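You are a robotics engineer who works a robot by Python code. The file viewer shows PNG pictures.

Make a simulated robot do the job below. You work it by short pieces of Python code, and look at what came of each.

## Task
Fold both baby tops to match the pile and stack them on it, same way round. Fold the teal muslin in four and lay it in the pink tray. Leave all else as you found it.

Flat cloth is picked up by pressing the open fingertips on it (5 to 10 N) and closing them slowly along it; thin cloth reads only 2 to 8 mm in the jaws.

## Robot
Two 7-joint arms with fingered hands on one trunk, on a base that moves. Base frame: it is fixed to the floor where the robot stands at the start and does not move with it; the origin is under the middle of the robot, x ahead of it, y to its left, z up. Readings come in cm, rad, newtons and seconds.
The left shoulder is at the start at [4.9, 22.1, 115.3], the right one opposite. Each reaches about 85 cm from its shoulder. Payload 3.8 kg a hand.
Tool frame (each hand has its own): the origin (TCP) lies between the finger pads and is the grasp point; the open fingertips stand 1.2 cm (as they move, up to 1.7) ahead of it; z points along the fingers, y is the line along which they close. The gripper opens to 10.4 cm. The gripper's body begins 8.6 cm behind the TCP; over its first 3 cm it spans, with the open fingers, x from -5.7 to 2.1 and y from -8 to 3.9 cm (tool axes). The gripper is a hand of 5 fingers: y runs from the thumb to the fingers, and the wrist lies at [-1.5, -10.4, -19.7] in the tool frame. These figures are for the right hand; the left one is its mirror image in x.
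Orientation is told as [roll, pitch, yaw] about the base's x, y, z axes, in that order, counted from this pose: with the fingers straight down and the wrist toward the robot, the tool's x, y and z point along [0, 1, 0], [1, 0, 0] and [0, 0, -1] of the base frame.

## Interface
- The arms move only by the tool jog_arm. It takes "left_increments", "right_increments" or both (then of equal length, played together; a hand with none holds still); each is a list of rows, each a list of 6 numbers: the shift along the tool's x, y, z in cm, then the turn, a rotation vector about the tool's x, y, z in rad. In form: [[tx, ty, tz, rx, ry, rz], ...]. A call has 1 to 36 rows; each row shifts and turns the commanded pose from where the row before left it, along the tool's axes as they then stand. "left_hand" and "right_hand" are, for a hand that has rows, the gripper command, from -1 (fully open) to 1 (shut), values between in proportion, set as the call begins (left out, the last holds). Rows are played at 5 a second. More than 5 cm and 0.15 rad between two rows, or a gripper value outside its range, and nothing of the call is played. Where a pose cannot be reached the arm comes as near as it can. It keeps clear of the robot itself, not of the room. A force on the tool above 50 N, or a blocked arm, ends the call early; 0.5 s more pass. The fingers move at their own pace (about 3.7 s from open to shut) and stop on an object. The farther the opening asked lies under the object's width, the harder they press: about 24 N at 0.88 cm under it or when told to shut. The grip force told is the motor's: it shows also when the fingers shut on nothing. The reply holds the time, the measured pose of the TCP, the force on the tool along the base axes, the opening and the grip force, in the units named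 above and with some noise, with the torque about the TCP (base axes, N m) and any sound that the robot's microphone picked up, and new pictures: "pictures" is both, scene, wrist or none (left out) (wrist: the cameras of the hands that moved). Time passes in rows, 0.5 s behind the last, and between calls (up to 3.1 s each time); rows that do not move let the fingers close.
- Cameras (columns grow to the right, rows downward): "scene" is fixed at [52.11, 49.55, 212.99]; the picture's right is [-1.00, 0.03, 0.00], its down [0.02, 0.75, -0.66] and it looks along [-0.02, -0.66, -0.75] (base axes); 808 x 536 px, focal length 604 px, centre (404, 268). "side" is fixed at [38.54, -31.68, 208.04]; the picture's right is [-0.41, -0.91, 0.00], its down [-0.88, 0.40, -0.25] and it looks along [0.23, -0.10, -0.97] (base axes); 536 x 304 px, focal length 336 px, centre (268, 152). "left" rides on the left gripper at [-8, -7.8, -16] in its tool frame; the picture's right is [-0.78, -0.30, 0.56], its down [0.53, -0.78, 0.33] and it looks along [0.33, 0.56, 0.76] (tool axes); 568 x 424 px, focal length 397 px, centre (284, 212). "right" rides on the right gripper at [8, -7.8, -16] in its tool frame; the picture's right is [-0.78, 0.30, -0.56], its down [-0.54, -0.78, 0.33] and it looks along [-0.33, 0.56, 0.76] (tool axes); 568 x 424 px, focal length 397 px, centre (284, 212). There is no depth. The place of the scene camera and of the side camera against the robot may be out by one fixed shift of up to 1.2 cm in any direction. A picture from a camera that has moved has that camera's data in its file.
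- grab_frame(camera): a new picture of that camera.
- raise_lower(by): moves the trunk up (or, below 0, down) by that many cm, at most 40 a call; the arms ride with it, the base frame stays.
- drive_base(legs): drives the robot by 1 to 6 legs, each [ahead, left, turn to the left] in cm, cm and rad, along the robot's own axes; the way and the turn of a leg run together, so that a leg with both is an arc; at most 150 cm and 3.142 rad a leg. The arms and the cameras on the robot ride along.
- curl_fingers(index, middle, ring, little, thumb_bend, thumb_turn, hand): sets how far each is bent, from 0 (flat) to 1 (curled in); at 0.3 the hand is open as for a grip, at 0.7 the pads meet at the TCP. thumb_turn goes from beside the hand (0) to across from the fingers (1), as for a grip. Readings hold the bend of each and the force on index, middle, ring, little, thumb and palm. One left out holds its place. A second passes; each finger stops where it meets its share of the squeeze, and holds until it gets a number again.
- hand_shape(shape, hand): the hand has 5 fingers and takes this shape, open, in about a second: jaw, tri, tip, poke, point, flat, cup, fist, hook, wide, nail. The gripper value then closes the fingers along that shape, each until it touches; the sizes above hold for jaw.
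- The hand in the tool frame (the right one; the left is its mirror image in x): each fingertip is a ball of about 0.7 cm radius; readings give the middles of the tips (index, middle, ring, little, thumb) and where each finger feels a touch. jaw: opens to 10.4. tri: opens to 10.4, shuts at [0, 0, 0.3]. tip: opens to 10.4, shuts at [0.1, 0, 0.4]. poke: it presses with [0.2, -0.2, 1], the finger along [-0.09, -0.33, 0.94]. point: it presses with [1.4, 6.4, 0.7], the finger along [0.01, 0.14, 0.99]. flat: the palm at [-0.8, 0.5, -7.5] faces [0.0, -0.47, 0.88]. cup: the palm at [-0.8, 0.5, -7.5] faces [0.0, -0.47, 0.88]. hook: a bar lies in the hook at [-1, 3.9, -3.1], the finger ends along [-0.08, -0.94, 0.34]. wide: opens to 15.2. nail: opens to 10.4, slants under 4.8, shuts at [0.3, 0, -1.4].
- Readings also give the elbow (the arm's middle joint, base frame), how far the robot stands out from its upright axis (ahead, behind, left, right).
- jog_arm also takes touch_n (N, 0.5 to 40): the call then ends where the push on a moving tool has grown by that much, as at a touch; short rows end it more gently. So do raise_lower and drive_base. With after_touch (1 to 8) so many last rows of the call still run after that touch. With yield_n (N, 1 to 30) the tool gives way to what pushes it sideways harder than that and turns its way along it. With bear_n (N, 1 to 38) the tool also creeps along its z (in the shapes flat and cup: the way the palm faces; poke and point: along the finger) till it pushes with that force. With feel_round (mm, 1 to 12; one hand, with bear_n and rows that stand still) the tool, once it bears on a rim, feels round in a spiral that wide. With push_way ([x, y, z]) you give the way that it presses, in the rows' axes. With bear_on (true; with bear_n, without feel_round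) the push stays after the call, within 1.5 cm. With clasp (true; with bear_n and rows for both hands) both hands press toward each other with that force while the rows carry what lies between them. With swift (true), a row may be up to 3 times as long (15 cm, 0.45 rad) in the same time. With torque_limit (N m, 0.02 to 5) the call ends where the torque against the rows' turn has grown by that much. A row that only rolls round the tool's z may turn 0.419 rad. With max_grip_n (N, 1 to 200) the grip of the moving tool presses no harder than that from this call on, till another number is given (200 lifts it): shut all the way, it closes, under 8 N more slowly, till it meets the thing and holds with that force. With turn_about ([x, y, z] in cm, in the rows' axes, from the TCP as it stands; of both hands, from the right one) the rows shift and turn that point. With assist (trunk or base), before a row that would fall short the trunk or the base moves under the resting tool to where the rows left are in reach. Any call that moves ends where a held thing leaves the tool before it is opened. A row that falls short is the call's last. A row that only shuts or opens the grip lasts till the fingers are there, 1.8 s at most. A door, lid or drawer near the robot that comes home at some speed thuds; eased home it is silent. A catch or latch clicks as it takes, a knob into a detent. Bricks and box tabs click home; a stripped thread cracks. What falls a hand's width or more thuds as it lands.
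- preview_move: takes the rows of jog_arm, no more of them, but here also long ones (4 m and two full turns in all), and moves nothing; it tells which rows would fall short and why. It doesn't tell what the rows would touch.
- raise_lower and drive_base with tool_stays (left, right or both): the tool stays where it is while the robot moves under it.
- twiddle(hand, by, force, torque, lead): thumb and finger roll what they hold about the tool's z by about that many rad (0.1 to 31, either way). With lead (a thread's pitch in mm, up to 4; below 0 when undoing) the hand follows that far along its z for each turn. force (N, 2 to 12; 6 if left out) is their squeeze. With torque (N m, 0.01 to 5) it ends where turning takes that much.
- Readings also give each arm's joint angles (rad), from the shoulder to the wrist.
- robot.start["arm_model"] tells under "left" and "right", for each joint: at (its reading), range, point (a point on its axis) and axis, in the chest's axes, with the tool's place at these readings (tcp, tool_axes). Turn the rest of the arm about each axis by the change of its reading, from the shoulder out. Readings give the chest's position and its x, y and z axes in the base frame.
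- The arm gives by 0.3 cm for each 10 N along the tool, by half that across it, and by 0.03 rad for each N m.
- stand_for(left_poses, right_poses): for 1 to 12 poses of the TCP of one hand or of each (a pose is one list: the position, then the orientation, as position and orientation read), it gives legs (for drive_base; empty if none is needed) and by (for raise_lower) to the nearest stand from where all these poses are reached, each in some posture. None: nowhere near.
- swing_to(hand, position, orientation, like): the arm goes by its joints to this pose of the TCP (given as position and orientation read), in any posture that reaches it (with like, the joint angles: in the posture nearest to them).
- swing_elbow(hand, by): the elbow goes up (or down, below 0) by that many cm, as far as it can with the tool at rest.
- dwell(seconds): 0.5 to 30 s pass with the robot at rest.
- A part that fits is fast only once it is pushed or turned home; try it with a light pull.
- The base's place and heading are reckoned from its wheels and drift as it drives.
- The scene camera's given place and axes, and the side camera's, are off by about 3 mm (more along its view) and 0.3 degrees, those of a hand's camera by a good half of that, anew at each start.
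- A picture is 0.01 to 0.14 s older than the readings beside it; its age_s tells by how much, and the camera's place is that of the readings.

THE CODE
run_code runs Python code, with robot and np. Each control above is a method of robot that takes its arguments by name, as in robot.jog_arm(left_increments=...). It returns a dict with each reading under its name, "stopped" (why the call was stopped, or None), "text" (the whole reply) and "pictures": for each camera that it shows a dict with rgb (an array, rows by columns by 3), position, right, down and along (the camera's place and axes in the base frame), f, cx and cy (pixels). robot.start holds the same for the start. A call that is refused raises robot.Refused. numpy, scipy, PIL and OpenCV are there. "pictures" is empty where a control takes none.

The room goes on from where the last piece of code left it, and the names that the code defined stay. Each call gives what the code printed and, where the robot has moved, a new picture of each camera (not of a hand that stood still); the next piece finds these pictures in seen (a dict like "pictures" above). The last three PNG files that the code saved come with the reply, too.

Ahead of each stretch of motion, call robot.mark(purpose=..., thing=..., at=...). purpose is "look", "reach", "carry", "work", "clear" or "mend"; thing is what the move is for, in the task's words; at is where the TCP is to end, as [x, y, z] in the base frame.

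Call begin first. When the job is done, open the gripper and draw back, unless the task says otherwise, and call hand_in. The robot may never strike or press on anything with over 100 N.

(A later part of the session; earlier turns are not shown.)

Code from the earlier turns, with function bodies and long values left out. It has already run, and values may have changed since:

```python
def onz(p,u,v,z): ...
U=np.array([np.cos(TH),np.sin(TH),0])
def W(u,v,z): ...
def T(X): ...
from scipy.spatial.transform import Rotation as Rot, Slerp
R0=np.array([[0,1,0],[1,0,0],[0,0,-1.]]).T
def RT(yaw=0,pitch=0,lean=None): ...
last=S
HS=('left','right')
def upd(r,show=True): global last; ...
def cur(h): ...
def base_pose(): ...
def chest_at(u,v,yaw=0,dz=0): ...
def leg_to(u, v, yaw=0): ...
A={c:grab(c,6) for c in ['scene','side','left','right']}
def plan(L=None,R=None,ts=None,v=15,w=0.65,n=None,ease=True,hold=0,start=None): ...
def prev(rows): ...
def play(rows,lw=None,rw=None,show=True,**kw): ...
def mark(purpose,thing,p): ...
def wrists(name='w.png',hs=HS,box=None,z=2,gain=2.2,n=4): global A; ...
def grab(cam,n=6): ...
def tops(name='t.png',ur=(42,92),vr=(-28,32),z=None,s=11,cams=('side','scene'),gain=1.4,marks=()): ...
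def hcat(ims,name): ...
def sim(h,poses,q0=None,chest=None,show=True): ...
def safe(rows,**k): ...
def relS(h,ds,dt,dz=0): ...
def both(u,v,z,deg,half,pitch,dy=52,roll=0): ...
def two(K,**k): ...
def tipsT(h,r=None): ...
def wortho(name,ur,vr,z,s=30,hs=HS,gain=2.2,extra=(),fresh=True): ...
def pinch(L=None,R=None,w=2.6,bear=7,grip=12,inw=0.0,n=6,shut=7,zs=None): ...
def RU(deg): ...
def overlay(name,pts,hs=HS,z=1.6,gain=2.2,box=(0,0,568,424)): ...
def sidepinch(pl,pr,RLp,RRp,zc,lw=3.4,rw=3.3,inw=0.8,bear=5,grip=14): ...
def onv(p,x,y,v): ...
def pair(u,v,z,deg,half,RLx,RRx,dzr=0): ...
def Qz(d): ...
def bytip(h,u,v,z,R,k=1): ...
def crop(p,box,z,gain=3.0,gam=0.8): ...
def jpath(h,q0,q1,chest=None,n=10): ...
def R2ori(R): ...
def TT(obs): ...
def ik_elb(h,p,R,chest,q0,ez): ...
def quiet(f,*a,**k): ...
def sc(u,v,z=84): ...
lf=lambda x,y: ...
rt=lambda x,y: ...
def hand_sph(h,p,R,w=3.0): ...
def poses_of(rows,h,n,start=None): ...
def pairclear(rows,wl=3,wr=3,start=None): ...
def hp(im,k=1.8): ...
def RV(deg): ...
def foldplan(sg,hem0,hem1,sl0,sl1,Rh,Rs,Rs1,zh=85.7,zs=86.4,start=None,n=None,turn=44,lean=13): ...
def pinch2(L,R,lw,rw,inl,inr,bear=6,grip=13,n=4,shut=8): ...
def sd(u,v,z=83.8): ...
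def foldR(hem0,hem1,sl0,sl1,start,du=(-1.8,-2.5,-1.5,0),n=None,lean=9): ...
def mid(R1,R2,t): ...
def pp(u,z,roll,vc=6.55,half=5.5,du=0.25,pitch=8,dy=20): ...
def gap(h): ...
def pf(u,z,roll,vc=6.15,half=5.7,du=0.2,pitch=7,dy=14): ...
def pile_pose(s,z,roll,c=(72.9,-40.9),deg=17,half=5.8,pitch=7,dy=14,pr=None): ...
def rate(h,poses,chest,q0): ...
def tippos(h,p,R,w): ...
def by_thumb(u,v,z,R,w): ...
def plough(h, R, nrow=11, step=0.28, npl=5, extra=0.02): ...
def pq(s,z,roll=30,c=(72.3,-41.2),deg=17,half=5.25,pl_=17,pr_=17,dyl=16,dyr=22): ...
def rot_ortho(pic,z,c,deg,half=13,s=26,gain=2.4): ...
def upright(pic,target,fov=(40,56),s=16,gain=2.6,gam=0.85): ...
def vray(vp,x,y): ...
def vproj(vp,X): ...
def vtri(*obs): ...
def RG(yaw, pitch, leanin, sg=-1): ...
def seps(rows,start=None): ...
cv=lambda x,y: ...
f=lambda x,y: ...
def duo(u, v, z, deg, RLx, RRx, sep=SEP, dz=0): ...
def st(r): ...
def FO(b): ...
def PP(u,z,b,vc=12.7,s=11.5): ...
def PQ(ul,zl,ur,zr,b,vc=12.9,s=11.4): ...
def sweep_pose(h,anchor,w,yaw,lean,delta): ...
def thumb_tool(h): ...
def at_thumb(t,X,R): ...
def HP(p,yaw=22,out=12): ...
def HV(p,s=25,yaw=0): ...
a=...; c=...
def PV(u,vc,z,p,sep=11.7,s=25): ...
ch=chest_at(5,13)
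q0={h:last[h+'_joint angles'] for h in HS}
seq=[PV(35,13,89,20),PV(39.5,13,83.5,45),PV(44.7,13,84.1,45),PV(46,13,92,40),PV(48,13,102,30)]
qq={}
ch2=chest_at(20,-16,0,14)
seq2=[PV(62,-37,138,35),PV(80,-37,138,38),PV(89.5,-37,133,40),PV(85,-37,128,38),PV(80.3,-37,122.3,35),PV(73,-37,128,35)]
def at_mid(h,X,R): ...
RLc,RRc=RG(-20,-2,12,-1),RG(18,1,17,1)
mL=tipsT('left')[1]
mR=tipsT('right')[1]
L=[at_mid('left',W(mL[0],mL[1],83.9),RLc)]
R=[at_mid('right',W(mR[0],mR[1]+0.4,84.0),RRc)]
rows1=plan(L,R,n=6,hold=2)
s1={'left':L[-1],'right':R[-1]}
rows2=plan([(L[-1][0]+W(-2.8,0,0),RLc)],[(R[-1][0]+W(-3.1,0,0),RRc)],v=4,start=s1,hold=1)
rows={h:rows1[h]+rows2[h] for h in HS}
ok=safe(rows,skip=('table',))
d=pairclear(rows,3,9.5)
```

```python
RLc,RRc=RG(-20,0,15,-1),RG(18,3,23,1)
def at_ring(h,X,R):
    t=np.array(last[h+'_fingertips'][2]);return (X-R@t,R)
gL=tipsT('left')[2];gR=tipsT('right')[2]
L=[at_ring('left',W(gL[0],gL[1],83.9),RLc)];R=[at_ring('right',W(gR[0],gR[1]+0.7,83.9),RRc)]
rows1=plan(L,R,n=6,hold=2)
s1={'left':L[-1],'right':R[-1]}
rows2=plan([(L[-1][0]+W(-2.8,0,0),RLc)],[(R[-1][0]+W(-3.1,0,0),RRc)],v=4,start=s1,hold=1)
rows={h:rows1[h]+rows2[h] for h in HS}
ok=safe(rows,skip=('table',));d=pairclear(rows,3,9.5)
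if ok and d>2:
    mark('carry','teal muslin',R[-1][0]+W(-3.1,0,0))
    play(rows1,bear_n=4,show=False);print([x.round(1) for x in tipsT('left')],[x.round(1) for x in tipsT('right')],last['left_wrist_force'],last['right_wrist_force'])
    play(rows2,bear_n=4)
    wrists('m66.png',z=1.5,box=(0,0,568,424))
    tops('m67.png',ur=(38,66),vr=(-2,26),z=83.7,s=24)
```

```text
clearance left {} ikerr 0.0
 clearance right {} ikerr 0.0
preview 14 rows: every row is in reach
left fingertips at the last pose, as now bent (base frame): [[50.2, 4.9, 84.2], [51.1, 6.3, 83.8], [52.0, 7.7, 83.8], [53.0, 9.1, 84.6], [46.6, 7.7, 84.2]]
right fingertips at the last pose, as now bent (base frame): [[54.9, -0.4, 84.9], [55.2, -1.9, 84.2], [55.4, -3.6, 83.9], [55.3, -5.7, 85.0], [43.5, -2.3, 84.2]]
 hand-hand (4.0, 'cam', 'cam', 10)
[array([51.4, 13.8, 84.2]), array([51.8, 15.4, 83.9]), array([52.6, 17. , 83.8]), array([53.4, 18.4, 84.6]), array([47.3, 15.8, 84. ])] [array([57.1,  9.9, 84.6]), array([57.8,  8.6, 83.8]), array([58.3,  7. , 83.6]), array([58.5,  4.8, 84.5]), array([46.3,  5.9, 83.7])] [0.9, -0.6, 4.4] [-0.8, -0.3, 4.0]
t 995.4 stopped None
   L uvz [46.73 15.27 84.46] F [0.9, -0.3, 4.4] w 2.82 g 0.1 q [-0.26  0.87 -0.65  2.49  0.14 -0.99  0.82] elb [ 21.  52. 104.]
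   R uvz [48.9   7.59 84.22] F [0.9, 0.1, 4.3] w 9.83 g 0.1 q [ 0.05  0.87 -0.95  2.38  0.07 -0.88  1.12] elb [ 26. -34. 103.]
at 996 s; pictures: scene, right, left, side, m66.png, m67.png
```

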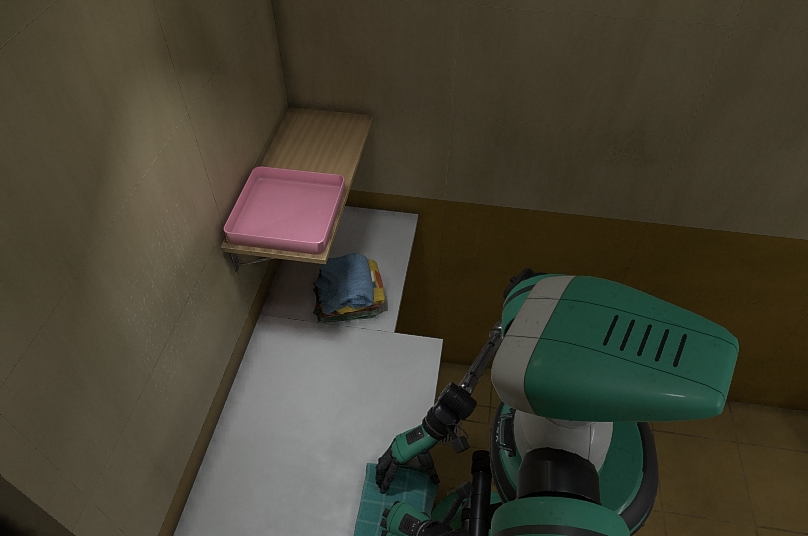

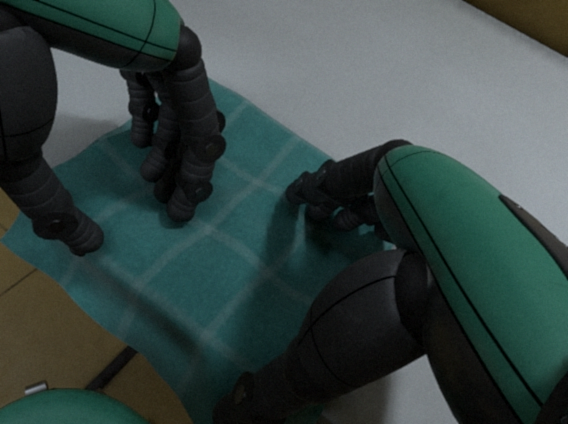

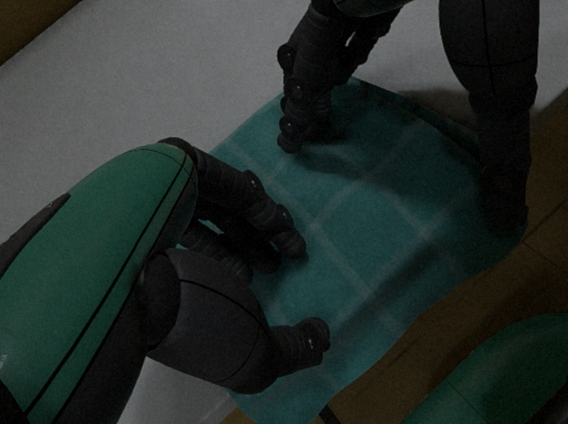

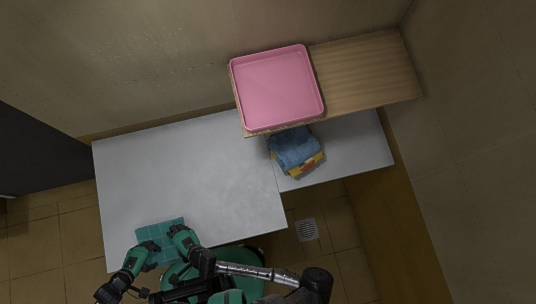

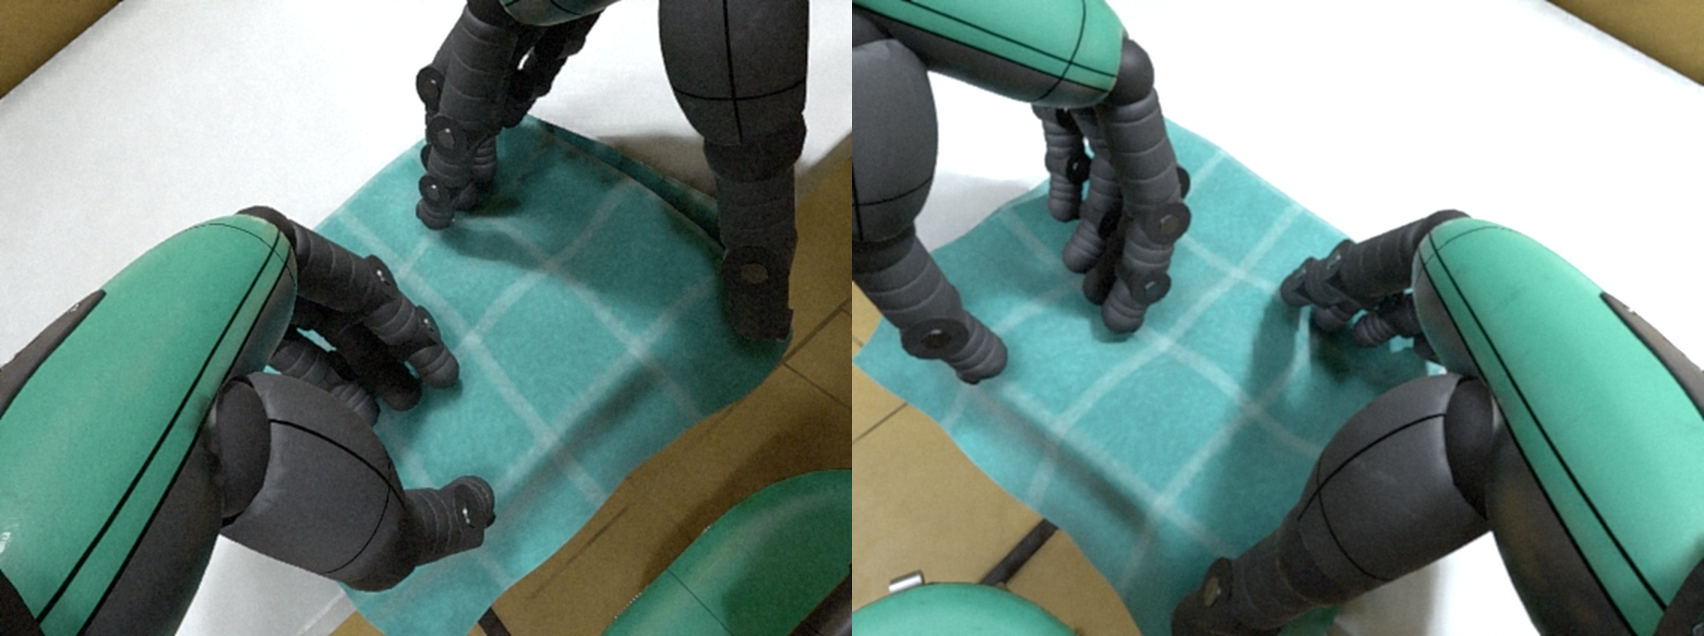

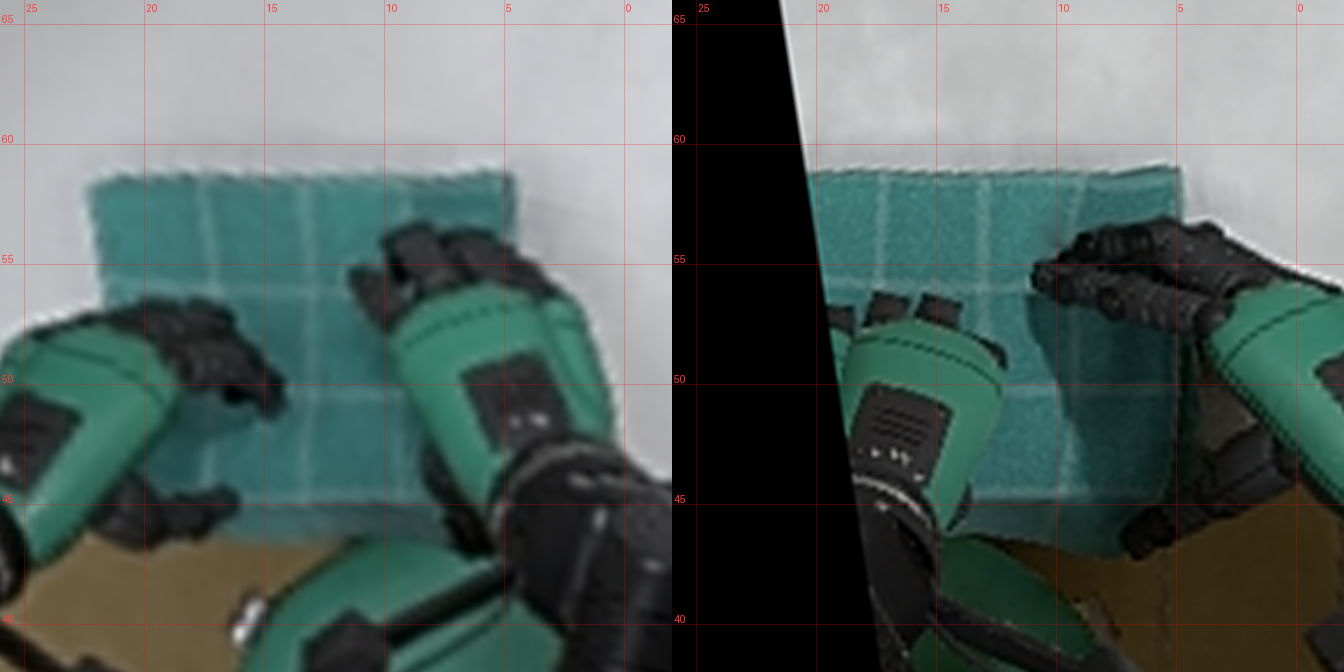

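```python
a,c=HV(30,24)
rows=plan(None,[(cur('right')[0]+W(0,-0.5,3.0),mid(cur('right')[1],c,0.15)),(W(52,4.5,90.5),mid(cur('right')[1],c,0.6))],v=8,w=0.5)
rr={'left':[[0.]*6]*len(rows['right']),'right':rows['right']}
if safe(rows,skip=('table',)) and pairclear(rr,3,9)>2:
    mark('reach','teal muslin',W(44.7,7.2,84))
    play(rows,rw=6.5,show=False)
    print(leg_to(6,12,0))
    r=upd(robot.drive_base(legs=[leg_to(6,12,0)],tool_stays='left'))
    print(r['text'][:400])
    wrists('m68.png',z=1.5,box=(0,0,568,424))
```

```text
clearance right {} ikerr 0.65
preview 9 rows: right hand would fall short: row 8 (row 8: joint 4 at its end (1 is at the shoulder); short by 1.2 cm and 0.035 rad; the last pose is in reach with the trunk moved by 5.0 cm; with assist the robot looks for a place from which the rows are in reach)
right fingertips at the last pose, as now bent (base frame): [[57.4, -4.6, 92.0], [57.6, -6.1, 91.3], [57.7, -7.8, 91.1], [56.9, -9.9, 92.0], [46.4, -4.6, 88.1]]
at 996 s; pictures: scene, side
```

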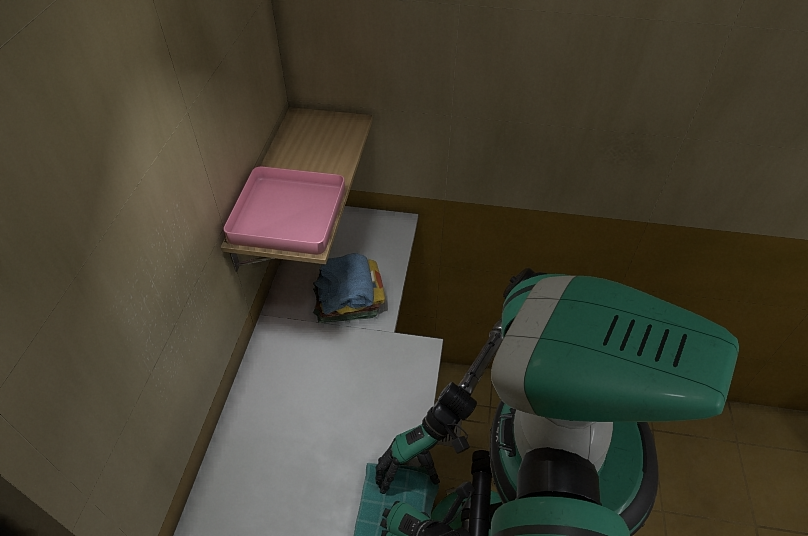

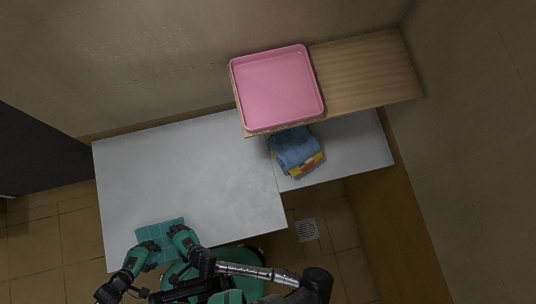

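```python
pr,Rr=cur('right')
tgt=(pr+W(1.5,-2.5,3.6),mid(Rr,c,0.25))
rows=plan(None,[(pr+W(0.3,-0.4,2.2),mid(Rr,c,0.1)),tgt],v=8,w=0.5)
rr={'left':[[0.]*6]*len(rows['right']),'right':rows['right']}
back=plan(None,[(tgt[0]+W(-16,2,0),tgt[1])],start={'right':tgt},n=16);back['left']=[[0.]*6]*16
if safe(rows,skip=('table',)) and pairclear(rr,3,9)>2 and pairclear(back,3,7,{'left':cur('left'),'right':tgt})>2:
    mark('reach','teal muslin',W(44.7,7.2,84))
    play(rows,rw=6.5,show=False)
    r=upd(robot.drive_base(legs=[leg_to(6,11,0)],tool_stays='left'))
    print(r['text'][:300])
    wrists('m68.png',z=1.5,box=(0,0,568,424))
```

```text
clearance right {} ikerr 0.0
preview 5 rows: every row is in reach
right fingertips at the last pose, as now bent (base frame): [[56.0, -3.2, 88.4], [56.3, -4.7, 87.7], [56.5, -6.3, 87.5], [56.1, -8.5, 88.4], [44.6, -4.3, 86.4]]
 hand-hand (3.8, 'cam', 'cam', 0)
 hand-hand (5.0, 'pip', 'tip', 4)
t 1002.1 stopped None
   L uvz [46.39 15.3  84.37] F [0.2, 0.0, 0.4] w 2.85 g 0.1 q [ 0.24  0.59 -0.68  2.05  0.48 -1.08  0.58] elb [15. 48. 99.]
   R uvz [34.09  7.19 87.53] F [-0.1, 0.6, -1.0] w 6.57 g 0.0 q [-0.03  0.96 -0.86  2.48 -0.05 -0.86  1.22] elb [  9. -34. 105.]
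clock: 1002.1
left_position: [48.39, 6.67, 84.37]
left_orientation: [-0.253, -0.005, -0.528]
left_wrist_force: [0.2, 0.0, 0.4]
left_moment: [0.02, 0.04, -0.01]
left_grip_width: 2.85
left_grip_force: 0.1
left_shape: jaw
left_bend: [0.59, 0.58, 0.59, 0.58, 0.6, 1.0]
left_finger forces: [0.1, 0.0, 0.0,
at 1002 s; pictures: scene, right, left, side, m68.png
```

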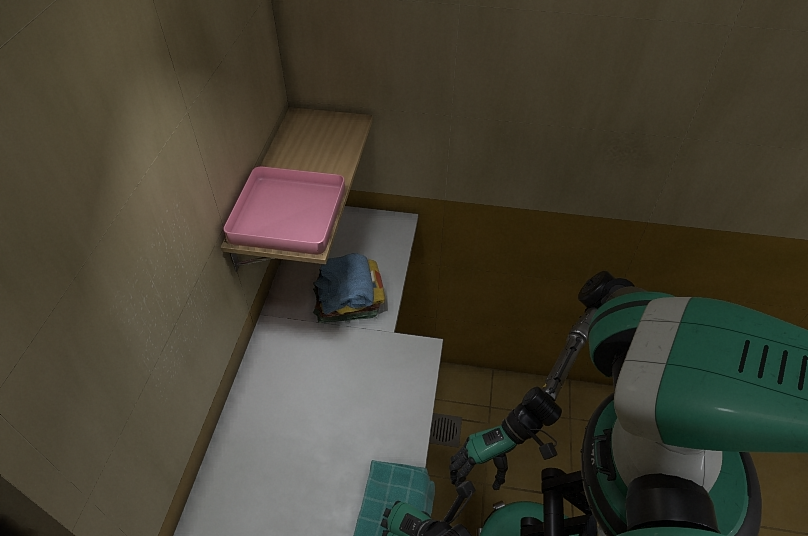

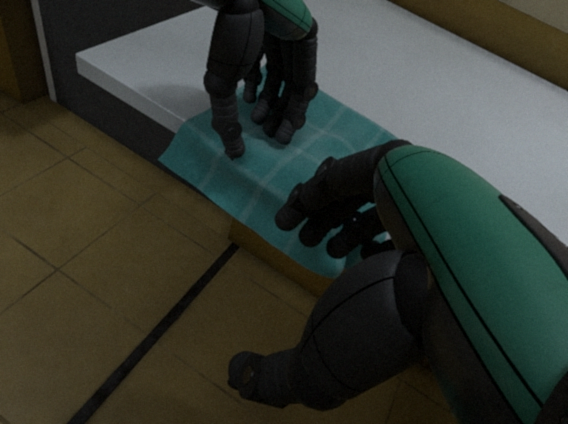

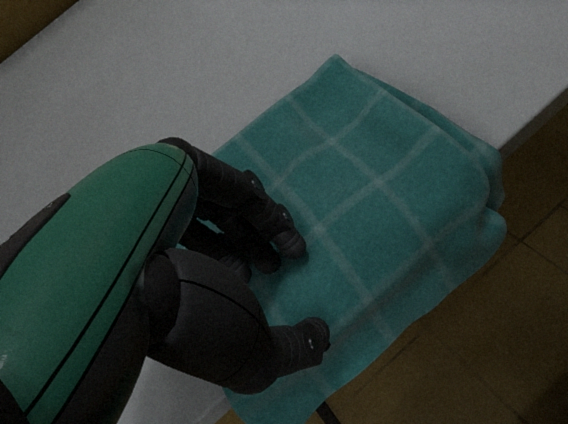

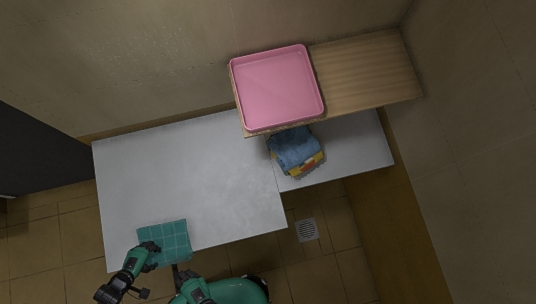

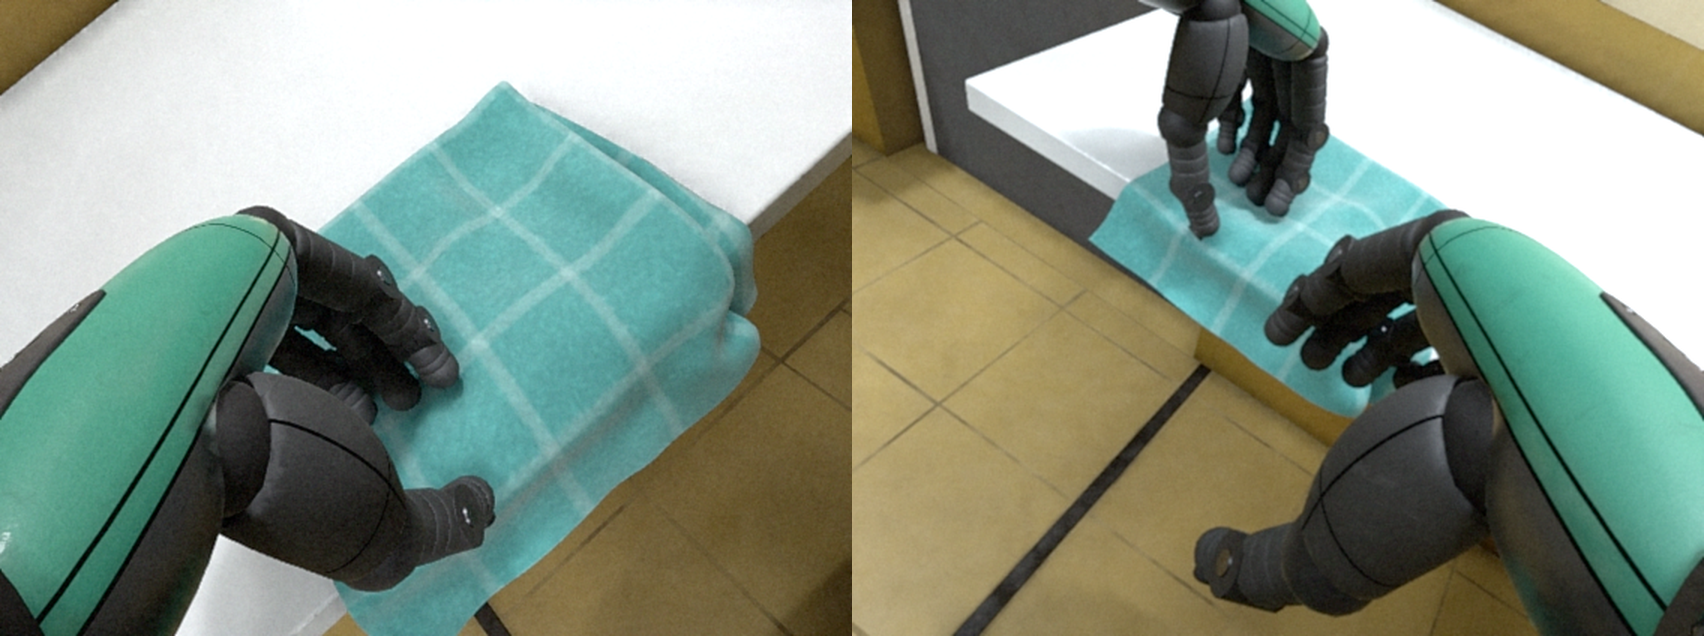

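```python
for h in HS: A[h]=grab(h,8)
A['scene']=grab('scene',8);A['side']=grab('side',8)
print(TT([(A['left'],603/1.5,498/1.5),(A['right'],(1216-852)/1.5,335/1.5)]))
print(TT([(A['left'],513/1.5,586/1.5),(A['right'],(1151-852)/1.5,283/1.5)]))
print('table edge',T(onz(A['right'],(1130-852)/1.5,182/1.5,82.9)),T(onz(A['right'],(968-852)/1.5,78/1.5,82.9)),T(onz(A['left'],752/1.5,222/1.5,82.9)))
hcat([crop(A['left'],(400,90,540,300),4.5,2.8,0.8),crop(A['scene'],(385,445,455,536),10.3,2.0,0.8)],'m69.png')
hcat([crop(A['side'],(125,205,215,290),9,1.8,0.8)],'m70.png')
```

```text
(array([42.5, 12.8, 79.5]), [0.01, 0.01])
(array([42.3, 17. , 80.5]), [0.04, 0.04])
table edge [45.58 21.12 82.9 ] [46.09 33.04 82.9 ] [44.9   2.73 82.9 ]
at 1002 s; pictures: m69.png, m70.png
```

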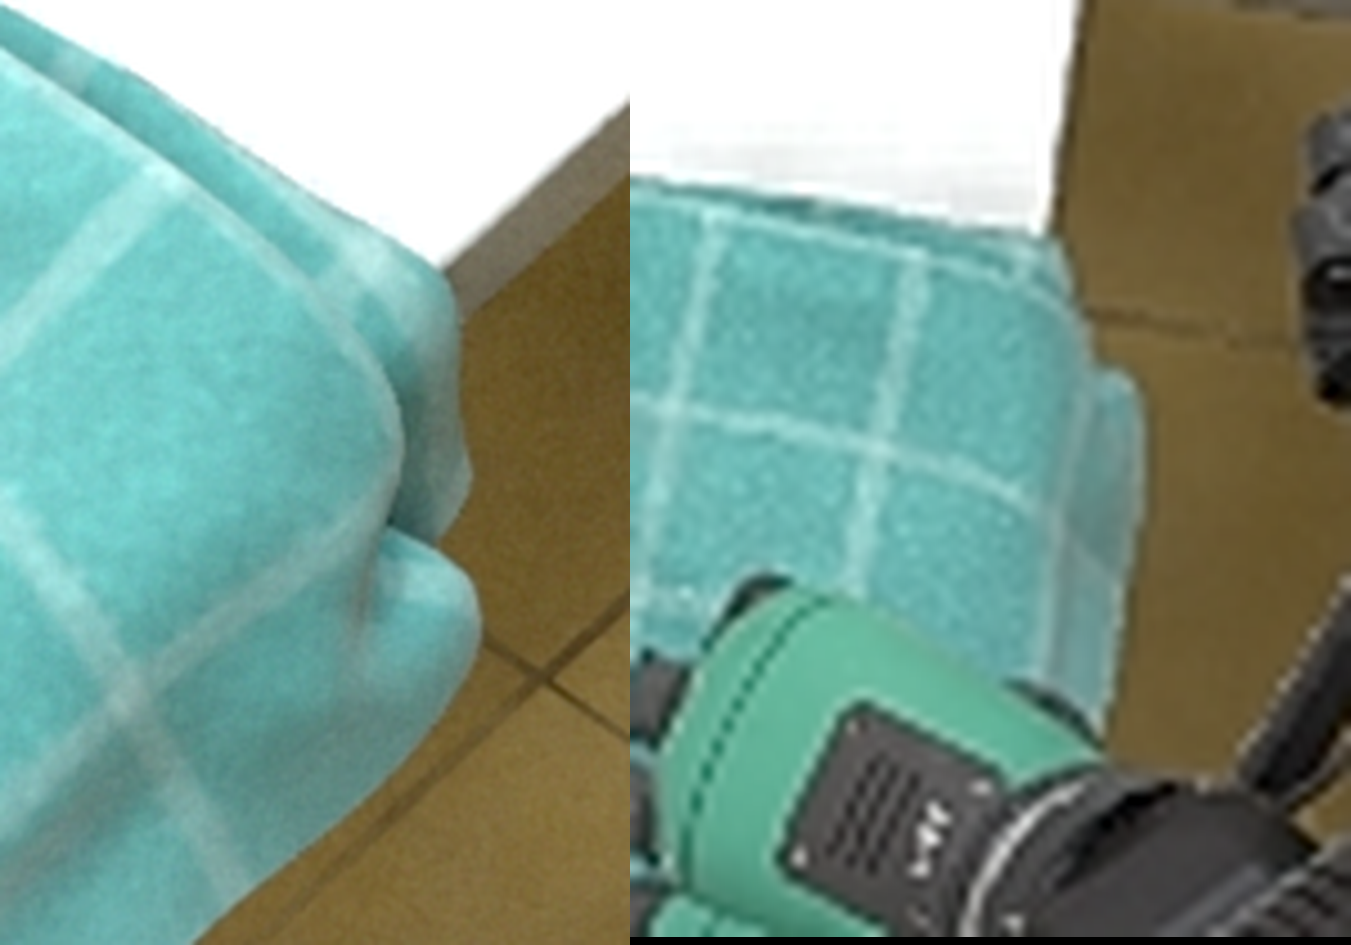

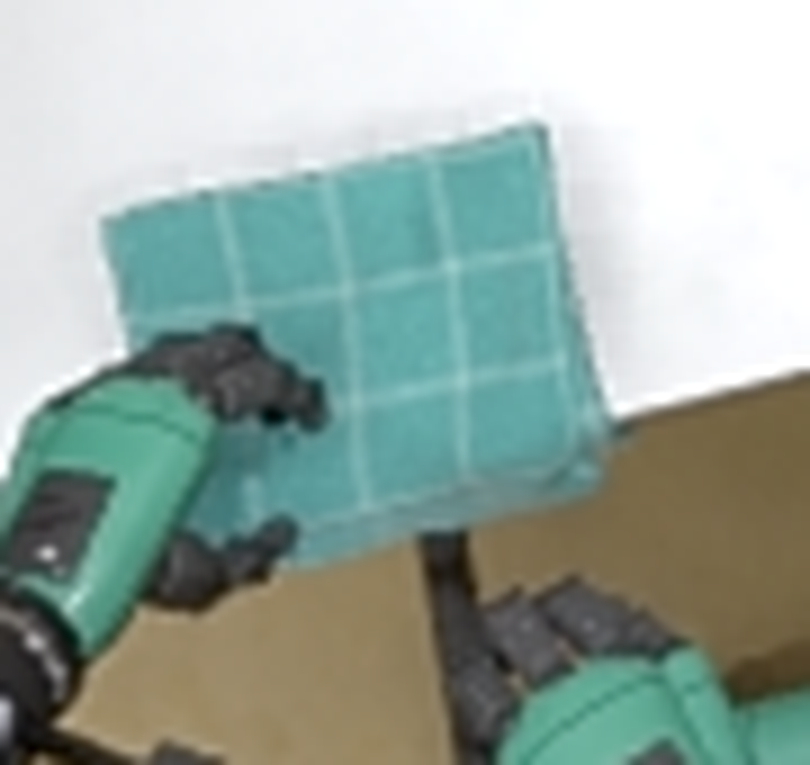

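```python
RLg,RRg=HV(58,24)
def TH_(u,v,z,R,w): return (W(u,v,z)-R@np.array([0,-(w+1.4)/2,0.27]),R)
R=[(W(36,7.2,84.8),mid(cur('right')[1],RRg,0.55)),TH_(39.5,7.4,78.0,RRg,8)]
rows=plan(None,R,v=8,w=0.55,hold=1)
rr={'left':[[0.]*6]*len(rows['right']),'right':rows['right']}
print(T(R[-1][0]))
if safe(rows) and pairclear(rr,3,8)>2:
    mark('reach','teal muslin',W(44.5,7.4,84))
    play(rows,rw=8)
    print([x.round(1) for x in tipsT('right')])
    wrists('m71.png',z=1.5,box=(0,0,568,424))
```

```text
[41.78  7.29 82.12]
 clearance right {} ikerr 0.0
preview 13 rows: every row is in reach
right fingertips at the last pose, as now bent (base frame): [[44.7, 0.1, 85.4], [45.0, -1.6, 85.0], [45.0, -3.3, 84.9], [44.3, -5.0, 85.3], [40.6, 0.2, 78.5]]
 hand-hand (5.7, 'tip', 'tip', 11)
t 1005.6 stopped None
   L uvz [46.3  15.28 84.42] F [0.1, 0.0, 0.4] w 2.85 g 0.1 q [ 0.24  0.59 -0.68  2.05  0.48 -1.08  0.58] elb [15. 48. 99.]
   R uvz [41.8   7.39 82.11] F [-0.4, 0.4, -1.1] w 8.12 g 0.0 q [-0.2   0.56 -0.86  1.76 -2.09 -0.77  2.55] elb [  4. -25.  98.]
[array([44.3,  8.1, 86. ]), array([45. ,  6.5, 85.6]), array([45.4,  4.8, 85.5]), array([44.7,  2.8, 85.8]), array([39.5,  7.5, 77.9])]
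at 1006 s; pictures: scene, right, side, m71.png
```

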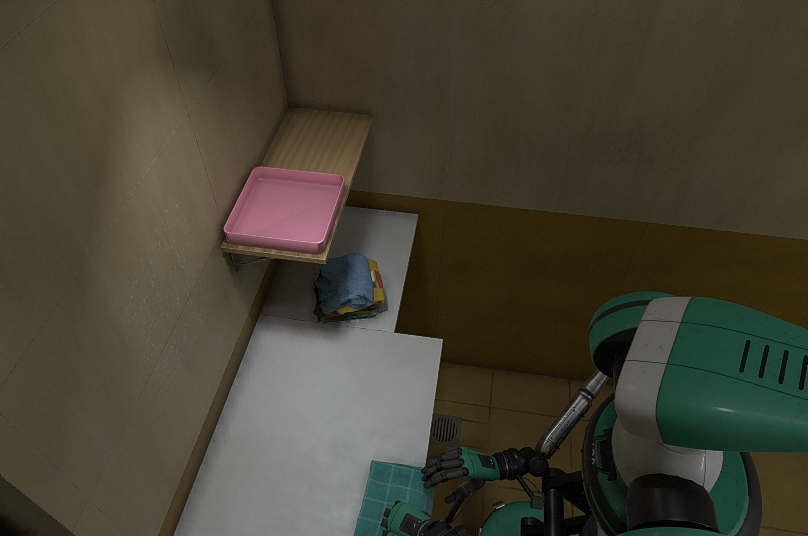

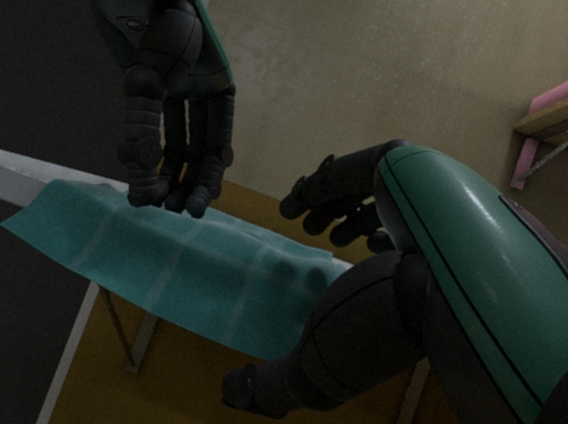

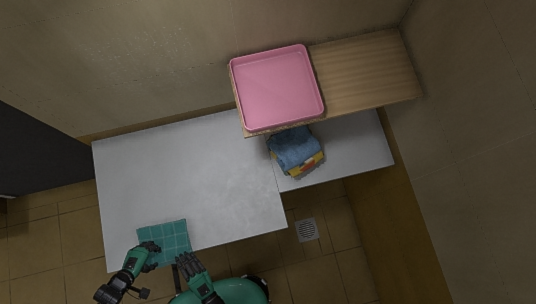

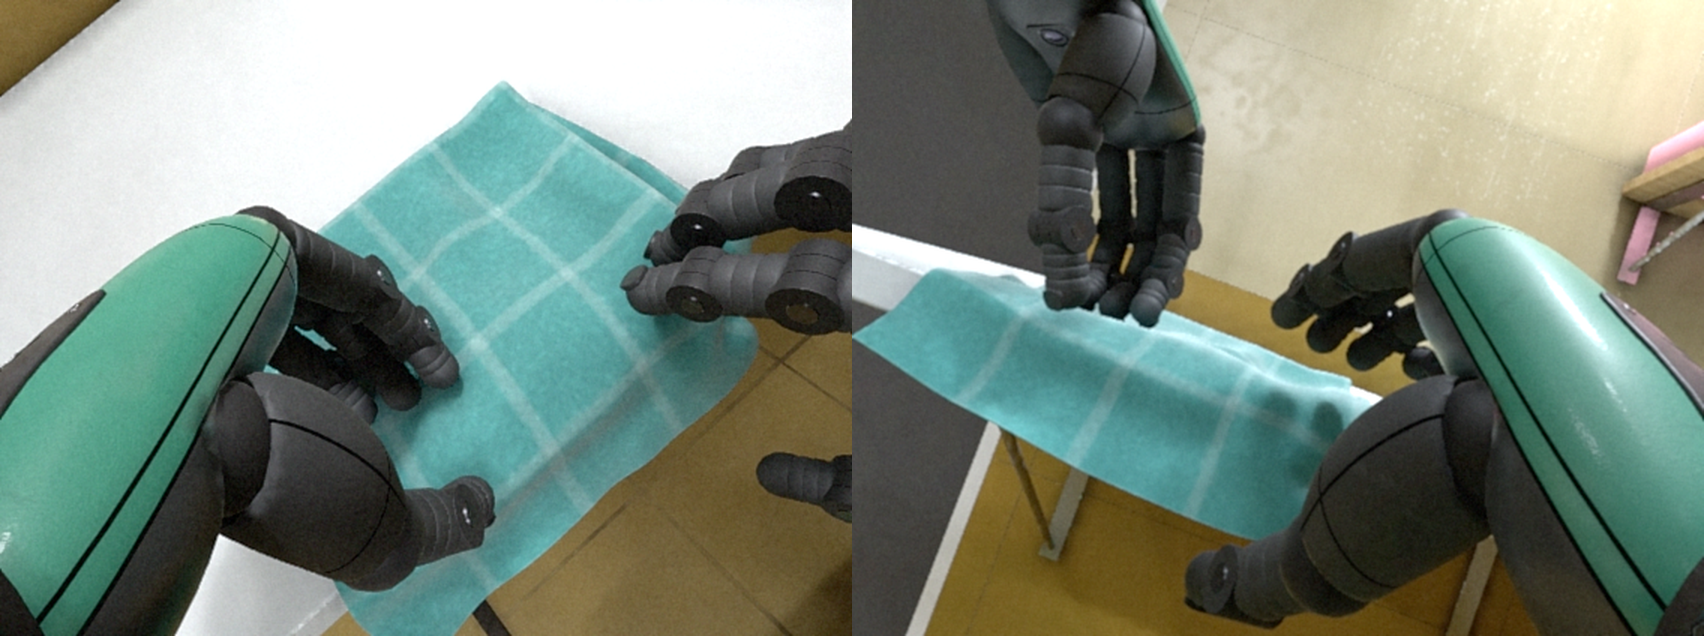

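```python
def onu(pic,x,y,u):
    o=np.array(pic['position']);d=np.array(pic['along'])*pic['f']+np.array(pic['right'])*(x-pic['cx'])+np.array(pic['down'])*(y-pic['cy'])
    t=(u-o@U)/(d@U);return T(o+t*d).round(1)
A['right']=grab('right',8)
print(T(np.array(A['right']['position'])))
print('bracket feet',onu(A['right'],132,370,95),onu(A['right'],403,420,95))
hcat([crop(A['right'],(0,130,200,400),3.6,2.2,0.9)],'m72.png')
for y in (165,170,175,195,200,205): print(y,onu(A['right'],10,y,45.6))
print(TT([(A['left'],674/1.5,437/1.5),(A['right'],(1193-852)/1.5,515/1.5)]))
```

```text
[22.51  8.11 84.97]
bracket feet [95.  24.5 50.8] [ 95.  -24.4  59.6]
165 [45.6 24.3 82.6]
170 [45.6 24.2 82.3]
175 [45.6 24.1 82.1]
195 [45.6 23.6 81. ]
200 [45.6 23.5 80.7]
205 [45.6 23.4 80.4]
(array([42.6,  8.9, 78.4]), [0.25, 0.25])
at 1006 s; pictures: m72.png
```

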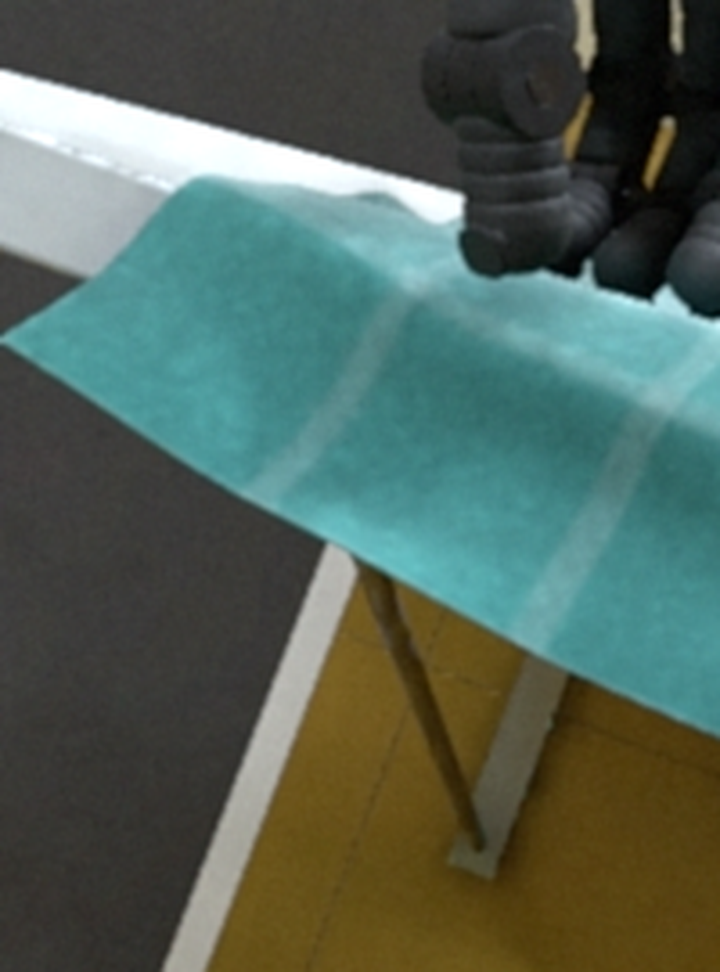

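```python
print(robot.start['arm_model']['right'].keys() if isinstance(robot.start['arm_model']['right'],dict) else '')
am=robot.start['arm_model']['right']
try: print([j['range'] for j in am['joints']])
except Exception as e: print(am)
for p in (72,78,84):
    a,c=HV(p,24)
    R=[TH_(41,7.4,77.3,c,8),TH_(46.0,7.4,77.3,c,8)]
    rows=plan(None,R,v=6,w=0.5)
    print(p,prev(rows)['text'][:200]);sim('right',R)
    print([(n,T(x).round(1),r_) for n,x,r_ in hand_sph('right',*R[-1],8) if n.startswith('th')])
```

```text
dict_keys(['at', 'range', 'point', 'axis', 'slides', 'tcp', 'tool_axes'])
{'at': [0.33249, 2.29546, 0.62308, 1.3748, -0.94161, 1.72596, -2.90074], 'range': [[-1.15192, 2.96706], [-0.40143, 2.56563], [-2.56563, 2.56563], [0.03491, 2.51327], [-2.86234, 2.86234], [-2.00713, 2.00713], [-3.00197, 3.00197]], 'point': [[3.98, -15.2, 0.03], [3.98, -22.1, 0.03], [2.08, -28.66, 5.52], [-0.5, -42.82, 20.33], [4.5, -42.76, 30.02], [17.23, -37.55, 47.58], [21.11, -37.52, 43.68]], 'axis': [[0.0, -1.0, 0.0001], [-0.9452, 0.0, -0.3266], [-0.2165, -0.7487, 0.6266], [-0.7502, 0.5383, 0.384], [0.5707, 0.2337, 0.7872], [-0.1714, 0.9714, -0.1642], [0.7053, 0.0046, -0.7089]], 'slides': [False, False, False, False, False, False, False], 'tcp': [30.27, -35.94, 29.47], 'tool_axes': [[-0.0024, 1.0, 0.0041], [0.9906, 0.0018, 0.1366], [0.1366, 0.0044, -0.9906]]}
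preview 14 rows: every row is in reach
right fingertips at the last pose, as now bent (base frame): [[49.4, -0.9, 86.3], [49.8, -2.6, 86.1], [49.8, -4.3, 86.1], [48.8, -6.1, 86.2], [46.6, -1.0, 77.2]]
72 every row is in reach
right fingertips at the last pose, as now bent (base frame): [[49.4, -0.9, 86.3], [49.8, -2.6, 86.1], [49.8, -4.3, 86.1], [48.8, -6.1, 86.2], [46.6, -1.0, 77.2]]
[42.  7. 82.] q [ 0.29  0.62 -1.48  1.51 -1.9  -1.32  2.54] err 0.0 elb [ 14. -26.  99.] wr [22. -2. 77.]
[47.  7. 82.] q [ 0.39  0.57 -1.49  1.42 -1.84 -1.27  2.59] err 0.0 elb [ 17. -25.  99.] wr [27. -2. 77.]
[('th', array([46. ,  7.4, 77.3]), 0.9), ('th', array([40.5,  4.8, 79. ]), 2.0)]
preview 14 rows: right hand would fall short: row 4, 5, 6, 7 (row 4: the arm would meet the robot's body; short by 0.0 cm and 0.07 rad; another posture of the arm reaches the last pose; with assist the robot looks for a place from which the rows are in reach)
right fingertips at the last pose, as now bent (base frame): [[48.5, -0.7, 86.5], [48.9, -2.4, 86.4], [48.9, -4.1, 86.4], [47.9, -5.9, 86.5], [46.6, -1.0, 77.2]]
78 right hand would fall short: row 4, 5, 6, 7 (row 4: the arm would meet the robot's body; short by 0.0 cm and 0.07 rad; another posture of the arm reaches the last pose; with assist the robot looks for
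[42.  7. 82.] q [ 0.3   0.57 -1.51  1.41 -1.98 -1.42  2.56] err 0.0 elb [ 15. -25.  98.] wr [23. -2. 75.]
[47.  7. 82.] q [ 0.4   0.53 -1.52  1.32 -1.91 -1.38  2.63] err 0.0 elb [ 18. -23.  98.] wr [28. -2. 75.]
[('th', array([46. ,  7.4, 77.3]), 0.9), ('th', array([40.4,  4.8, 78.5]), 2.0)]
preview 14 rows: right hand would fall short: row 3, 4, 5, 6, 7 (row 3: the arm would meet the robot's body; short by 0.2 cm and 0.07 rad; another posture of the arm reaches the last pose; with assist the robot looks for a place from which the rows are in reach)
right fingertips at the last pose, as now bent (base frame): [[47.5, -0.6, 86.7], [47.9, -2.2, 86.6], [47.9, -4.0, 86.7], [46.9, -5.8, 86.6], [46.6, -1.0, 77.2]]
84 right hand would fall short: row 3, 4, 5, 6, 7 (row 3: the arm would meet the robot's body; short by 0.2 cm and 0.07 rad; another posture of the arm reaches the last pose; with assist the robot looks 
[41.  7. 82.] q [ 0.31  0.52 -1.52  1.3  -2.05 -1.52  2.58] err 0.0 elb [ 15. -23.  98.] wr [23. -2. 73.]
[46.  7. 82.] q [ 0.41  0.47 -1.53  1.2  -1.98 -1.49  2.65] err 0.0 elb [ 18. -22.  98.] wr [28. -2. 73.]
[('th', array([46. ,  7.4, 77.3]), 0.9), ('th', array([40.3,  4.8, 77.9]), 2.0)]
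at 1006 s; pictures: scene, side
```

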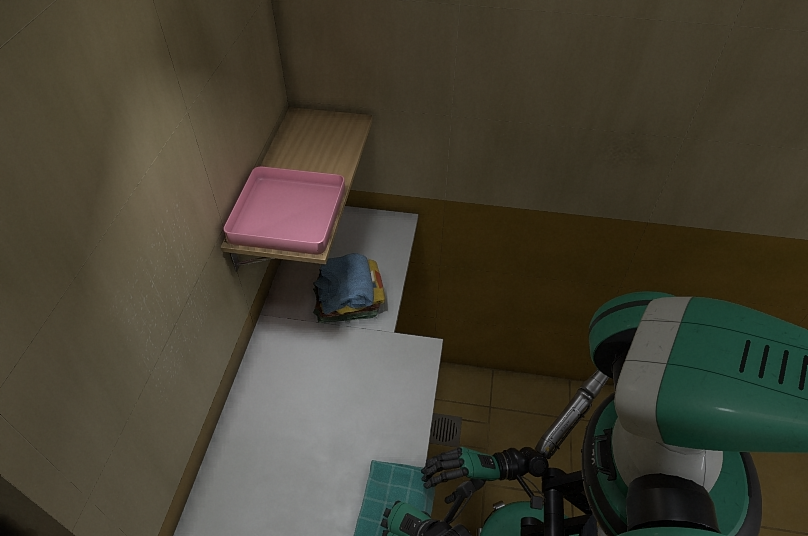

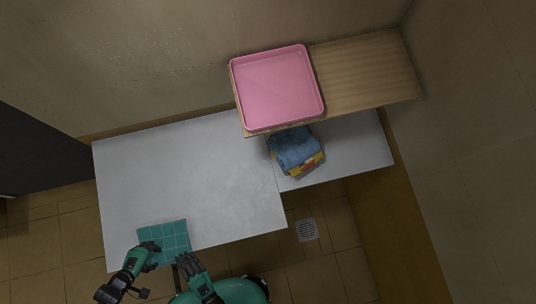

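```python
g=lambda p:HV(p,24)[1]
R=[TH_(41.5,7.5,76.9,g(70),8),TH_(45.7,7.6,77.0,g(80),8),TH_(45.8,7.6,78.9,g(81),8),TH_(44.4,7.6,80.3,g(78),8),TH_(44.2,7.6,82.2,g(74),8)]
rows=plan(None,R,v=4.5,w=0.4,hold=1)
tp=[T(p+Rr@np.array([0,-4.7,0.27])).round(1) for p,Rr in poses_of(rows,'right',len(rows['right']))]
print([tuple(x[[0,2]]) for x in tp][::2])
rr={'left':[[0.]*6]*len(rows['right']),'right':rows['right']}
if safe(rows,skip=('table',)) and pairclear(rr,3,8)>2:
    mark('reach','teal muslin',W(44.5,7.6,84))
    play(rows,touch_n=6)
    print([x.round(1) for x in tipsT('right')],last['right_finger forces'])
    wrists('m73.png',z=1.5,box=(0,0,568,424))
```

```text
[(np.float64(39.6), np.float64(77.9)), (np.float64(39.9), np.float64(77.5)), (np.float64(40.7), np.float64(77.1)), (np.float64(41.7), np.float64(76.9)), (np.float64(43.5), np.float64(76.9)), (np.float64(45.3), np.float64(76.9)), (np.float64(45.7), np.float64(77.2)), (np.float64(45.8), np.float64(78.0)), (np.float64(45.8), np.float64(78.9)), (np.float64(45.4), np.float64(79.4)), (np.float64(44.6), np.float64(79.9)), (np.float64(44.4), np.float64(80.5)), (np.float64(44.2), np.float64(81.2)), (np.float64(44.2), np.float64(81.9)), (np.float64(44.2), np.float64(82.2))]
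 clearance right {} ikerr 0.0
preview 30 rows: right hand would fall short: row 7, 8, 9, 10, 11 (row 7: the arm would meet the robot's body; short by 0.3 cm and 0.035 rad; another posture of the arm reaches the last pose; with assist the robot looks for a place from which the rows are in reach)
right fingertips at the last pose, as now bent (base frame): [[47.4, -0.3, 91.3], [47.7, -1.9, 91.1], [47.8, -3.7, 91.1], [46.7, -5.5, 91.2], [44.8, -0.4, 82.1]]
at 1006 s; pictures: scene, side
```

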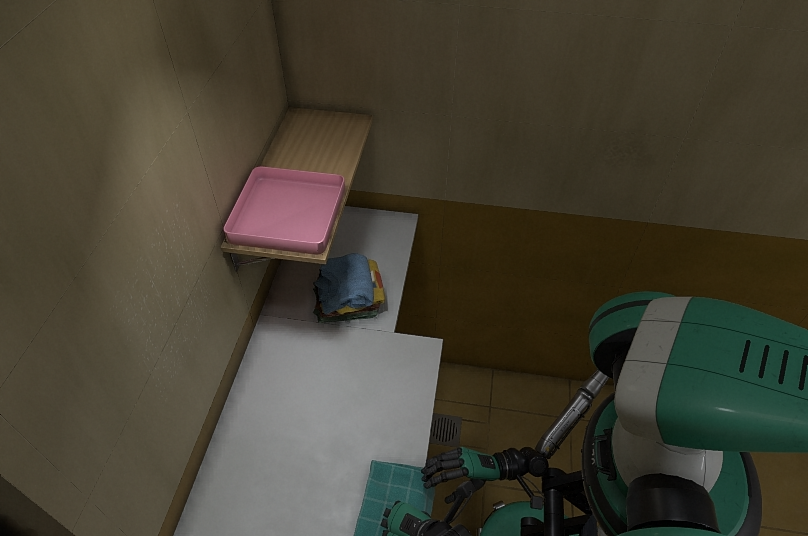

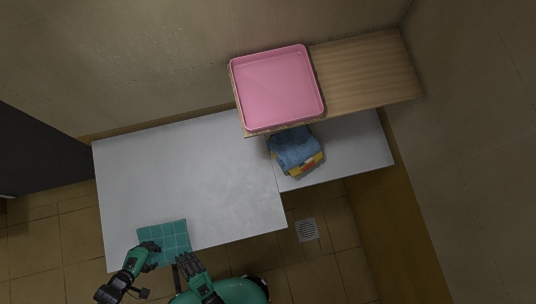

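```python
best=None
for s,p1,p2 in [(24,64,76),(30,66,78),(30,64,75),(24,62,72)]:
    g=lambda p:HV(p,s)[1]
    R=[TH_(41.7,7.6,76.9,g(p1),8),TH_(45.7,7.8,77.0,g(p2),8),TH_(45.8,7.8,78.9,g(p2+3),8),TH_(44.4,7.7,80.3,g(p2+1),8),TH_(44.2,7.6,82.2,g(p2-3),8)]
    rows=plan(None,R,v=4.5,w=0.4,hold=1)
    t=robot.preview_move(right_increments=rows['right'])['text']
    print(s,p1,p2,t[:150])
    if 'every row' in t and best is None: best=(rows,s,p2-3)
print(best[1:] if best else None)
```

```text
24 64 76 right hand would fall short: row 3, 4, 5, 6, 7, 8, 9, 10 (row 3: the arm would meet the robot's body; short by 0.3 cm and 0.017 rad; another posture o
30 66 78 right hand would fall short: row 4, 5, 6, 7, 8, 9, 10 (row 4: the arm would meet the robot's body; short by 0.4 cm and 0.035 rad; another posture of t
30 64 75 right hand would fall short: row 3, 4, 5, 6, 7 (row 3: the arm would meet the robot's body; short by 0.3 cm and 0.017 rad; another posture of the arm 
24 62 72 right hand would fall short: row 3, 4, 5, 7 (row 3: the arm would meet the robot's body; short by 0.3 cm and 0.017 rad; another posture of the arm rea
None
at 1006 s; pictures: scene, side
```

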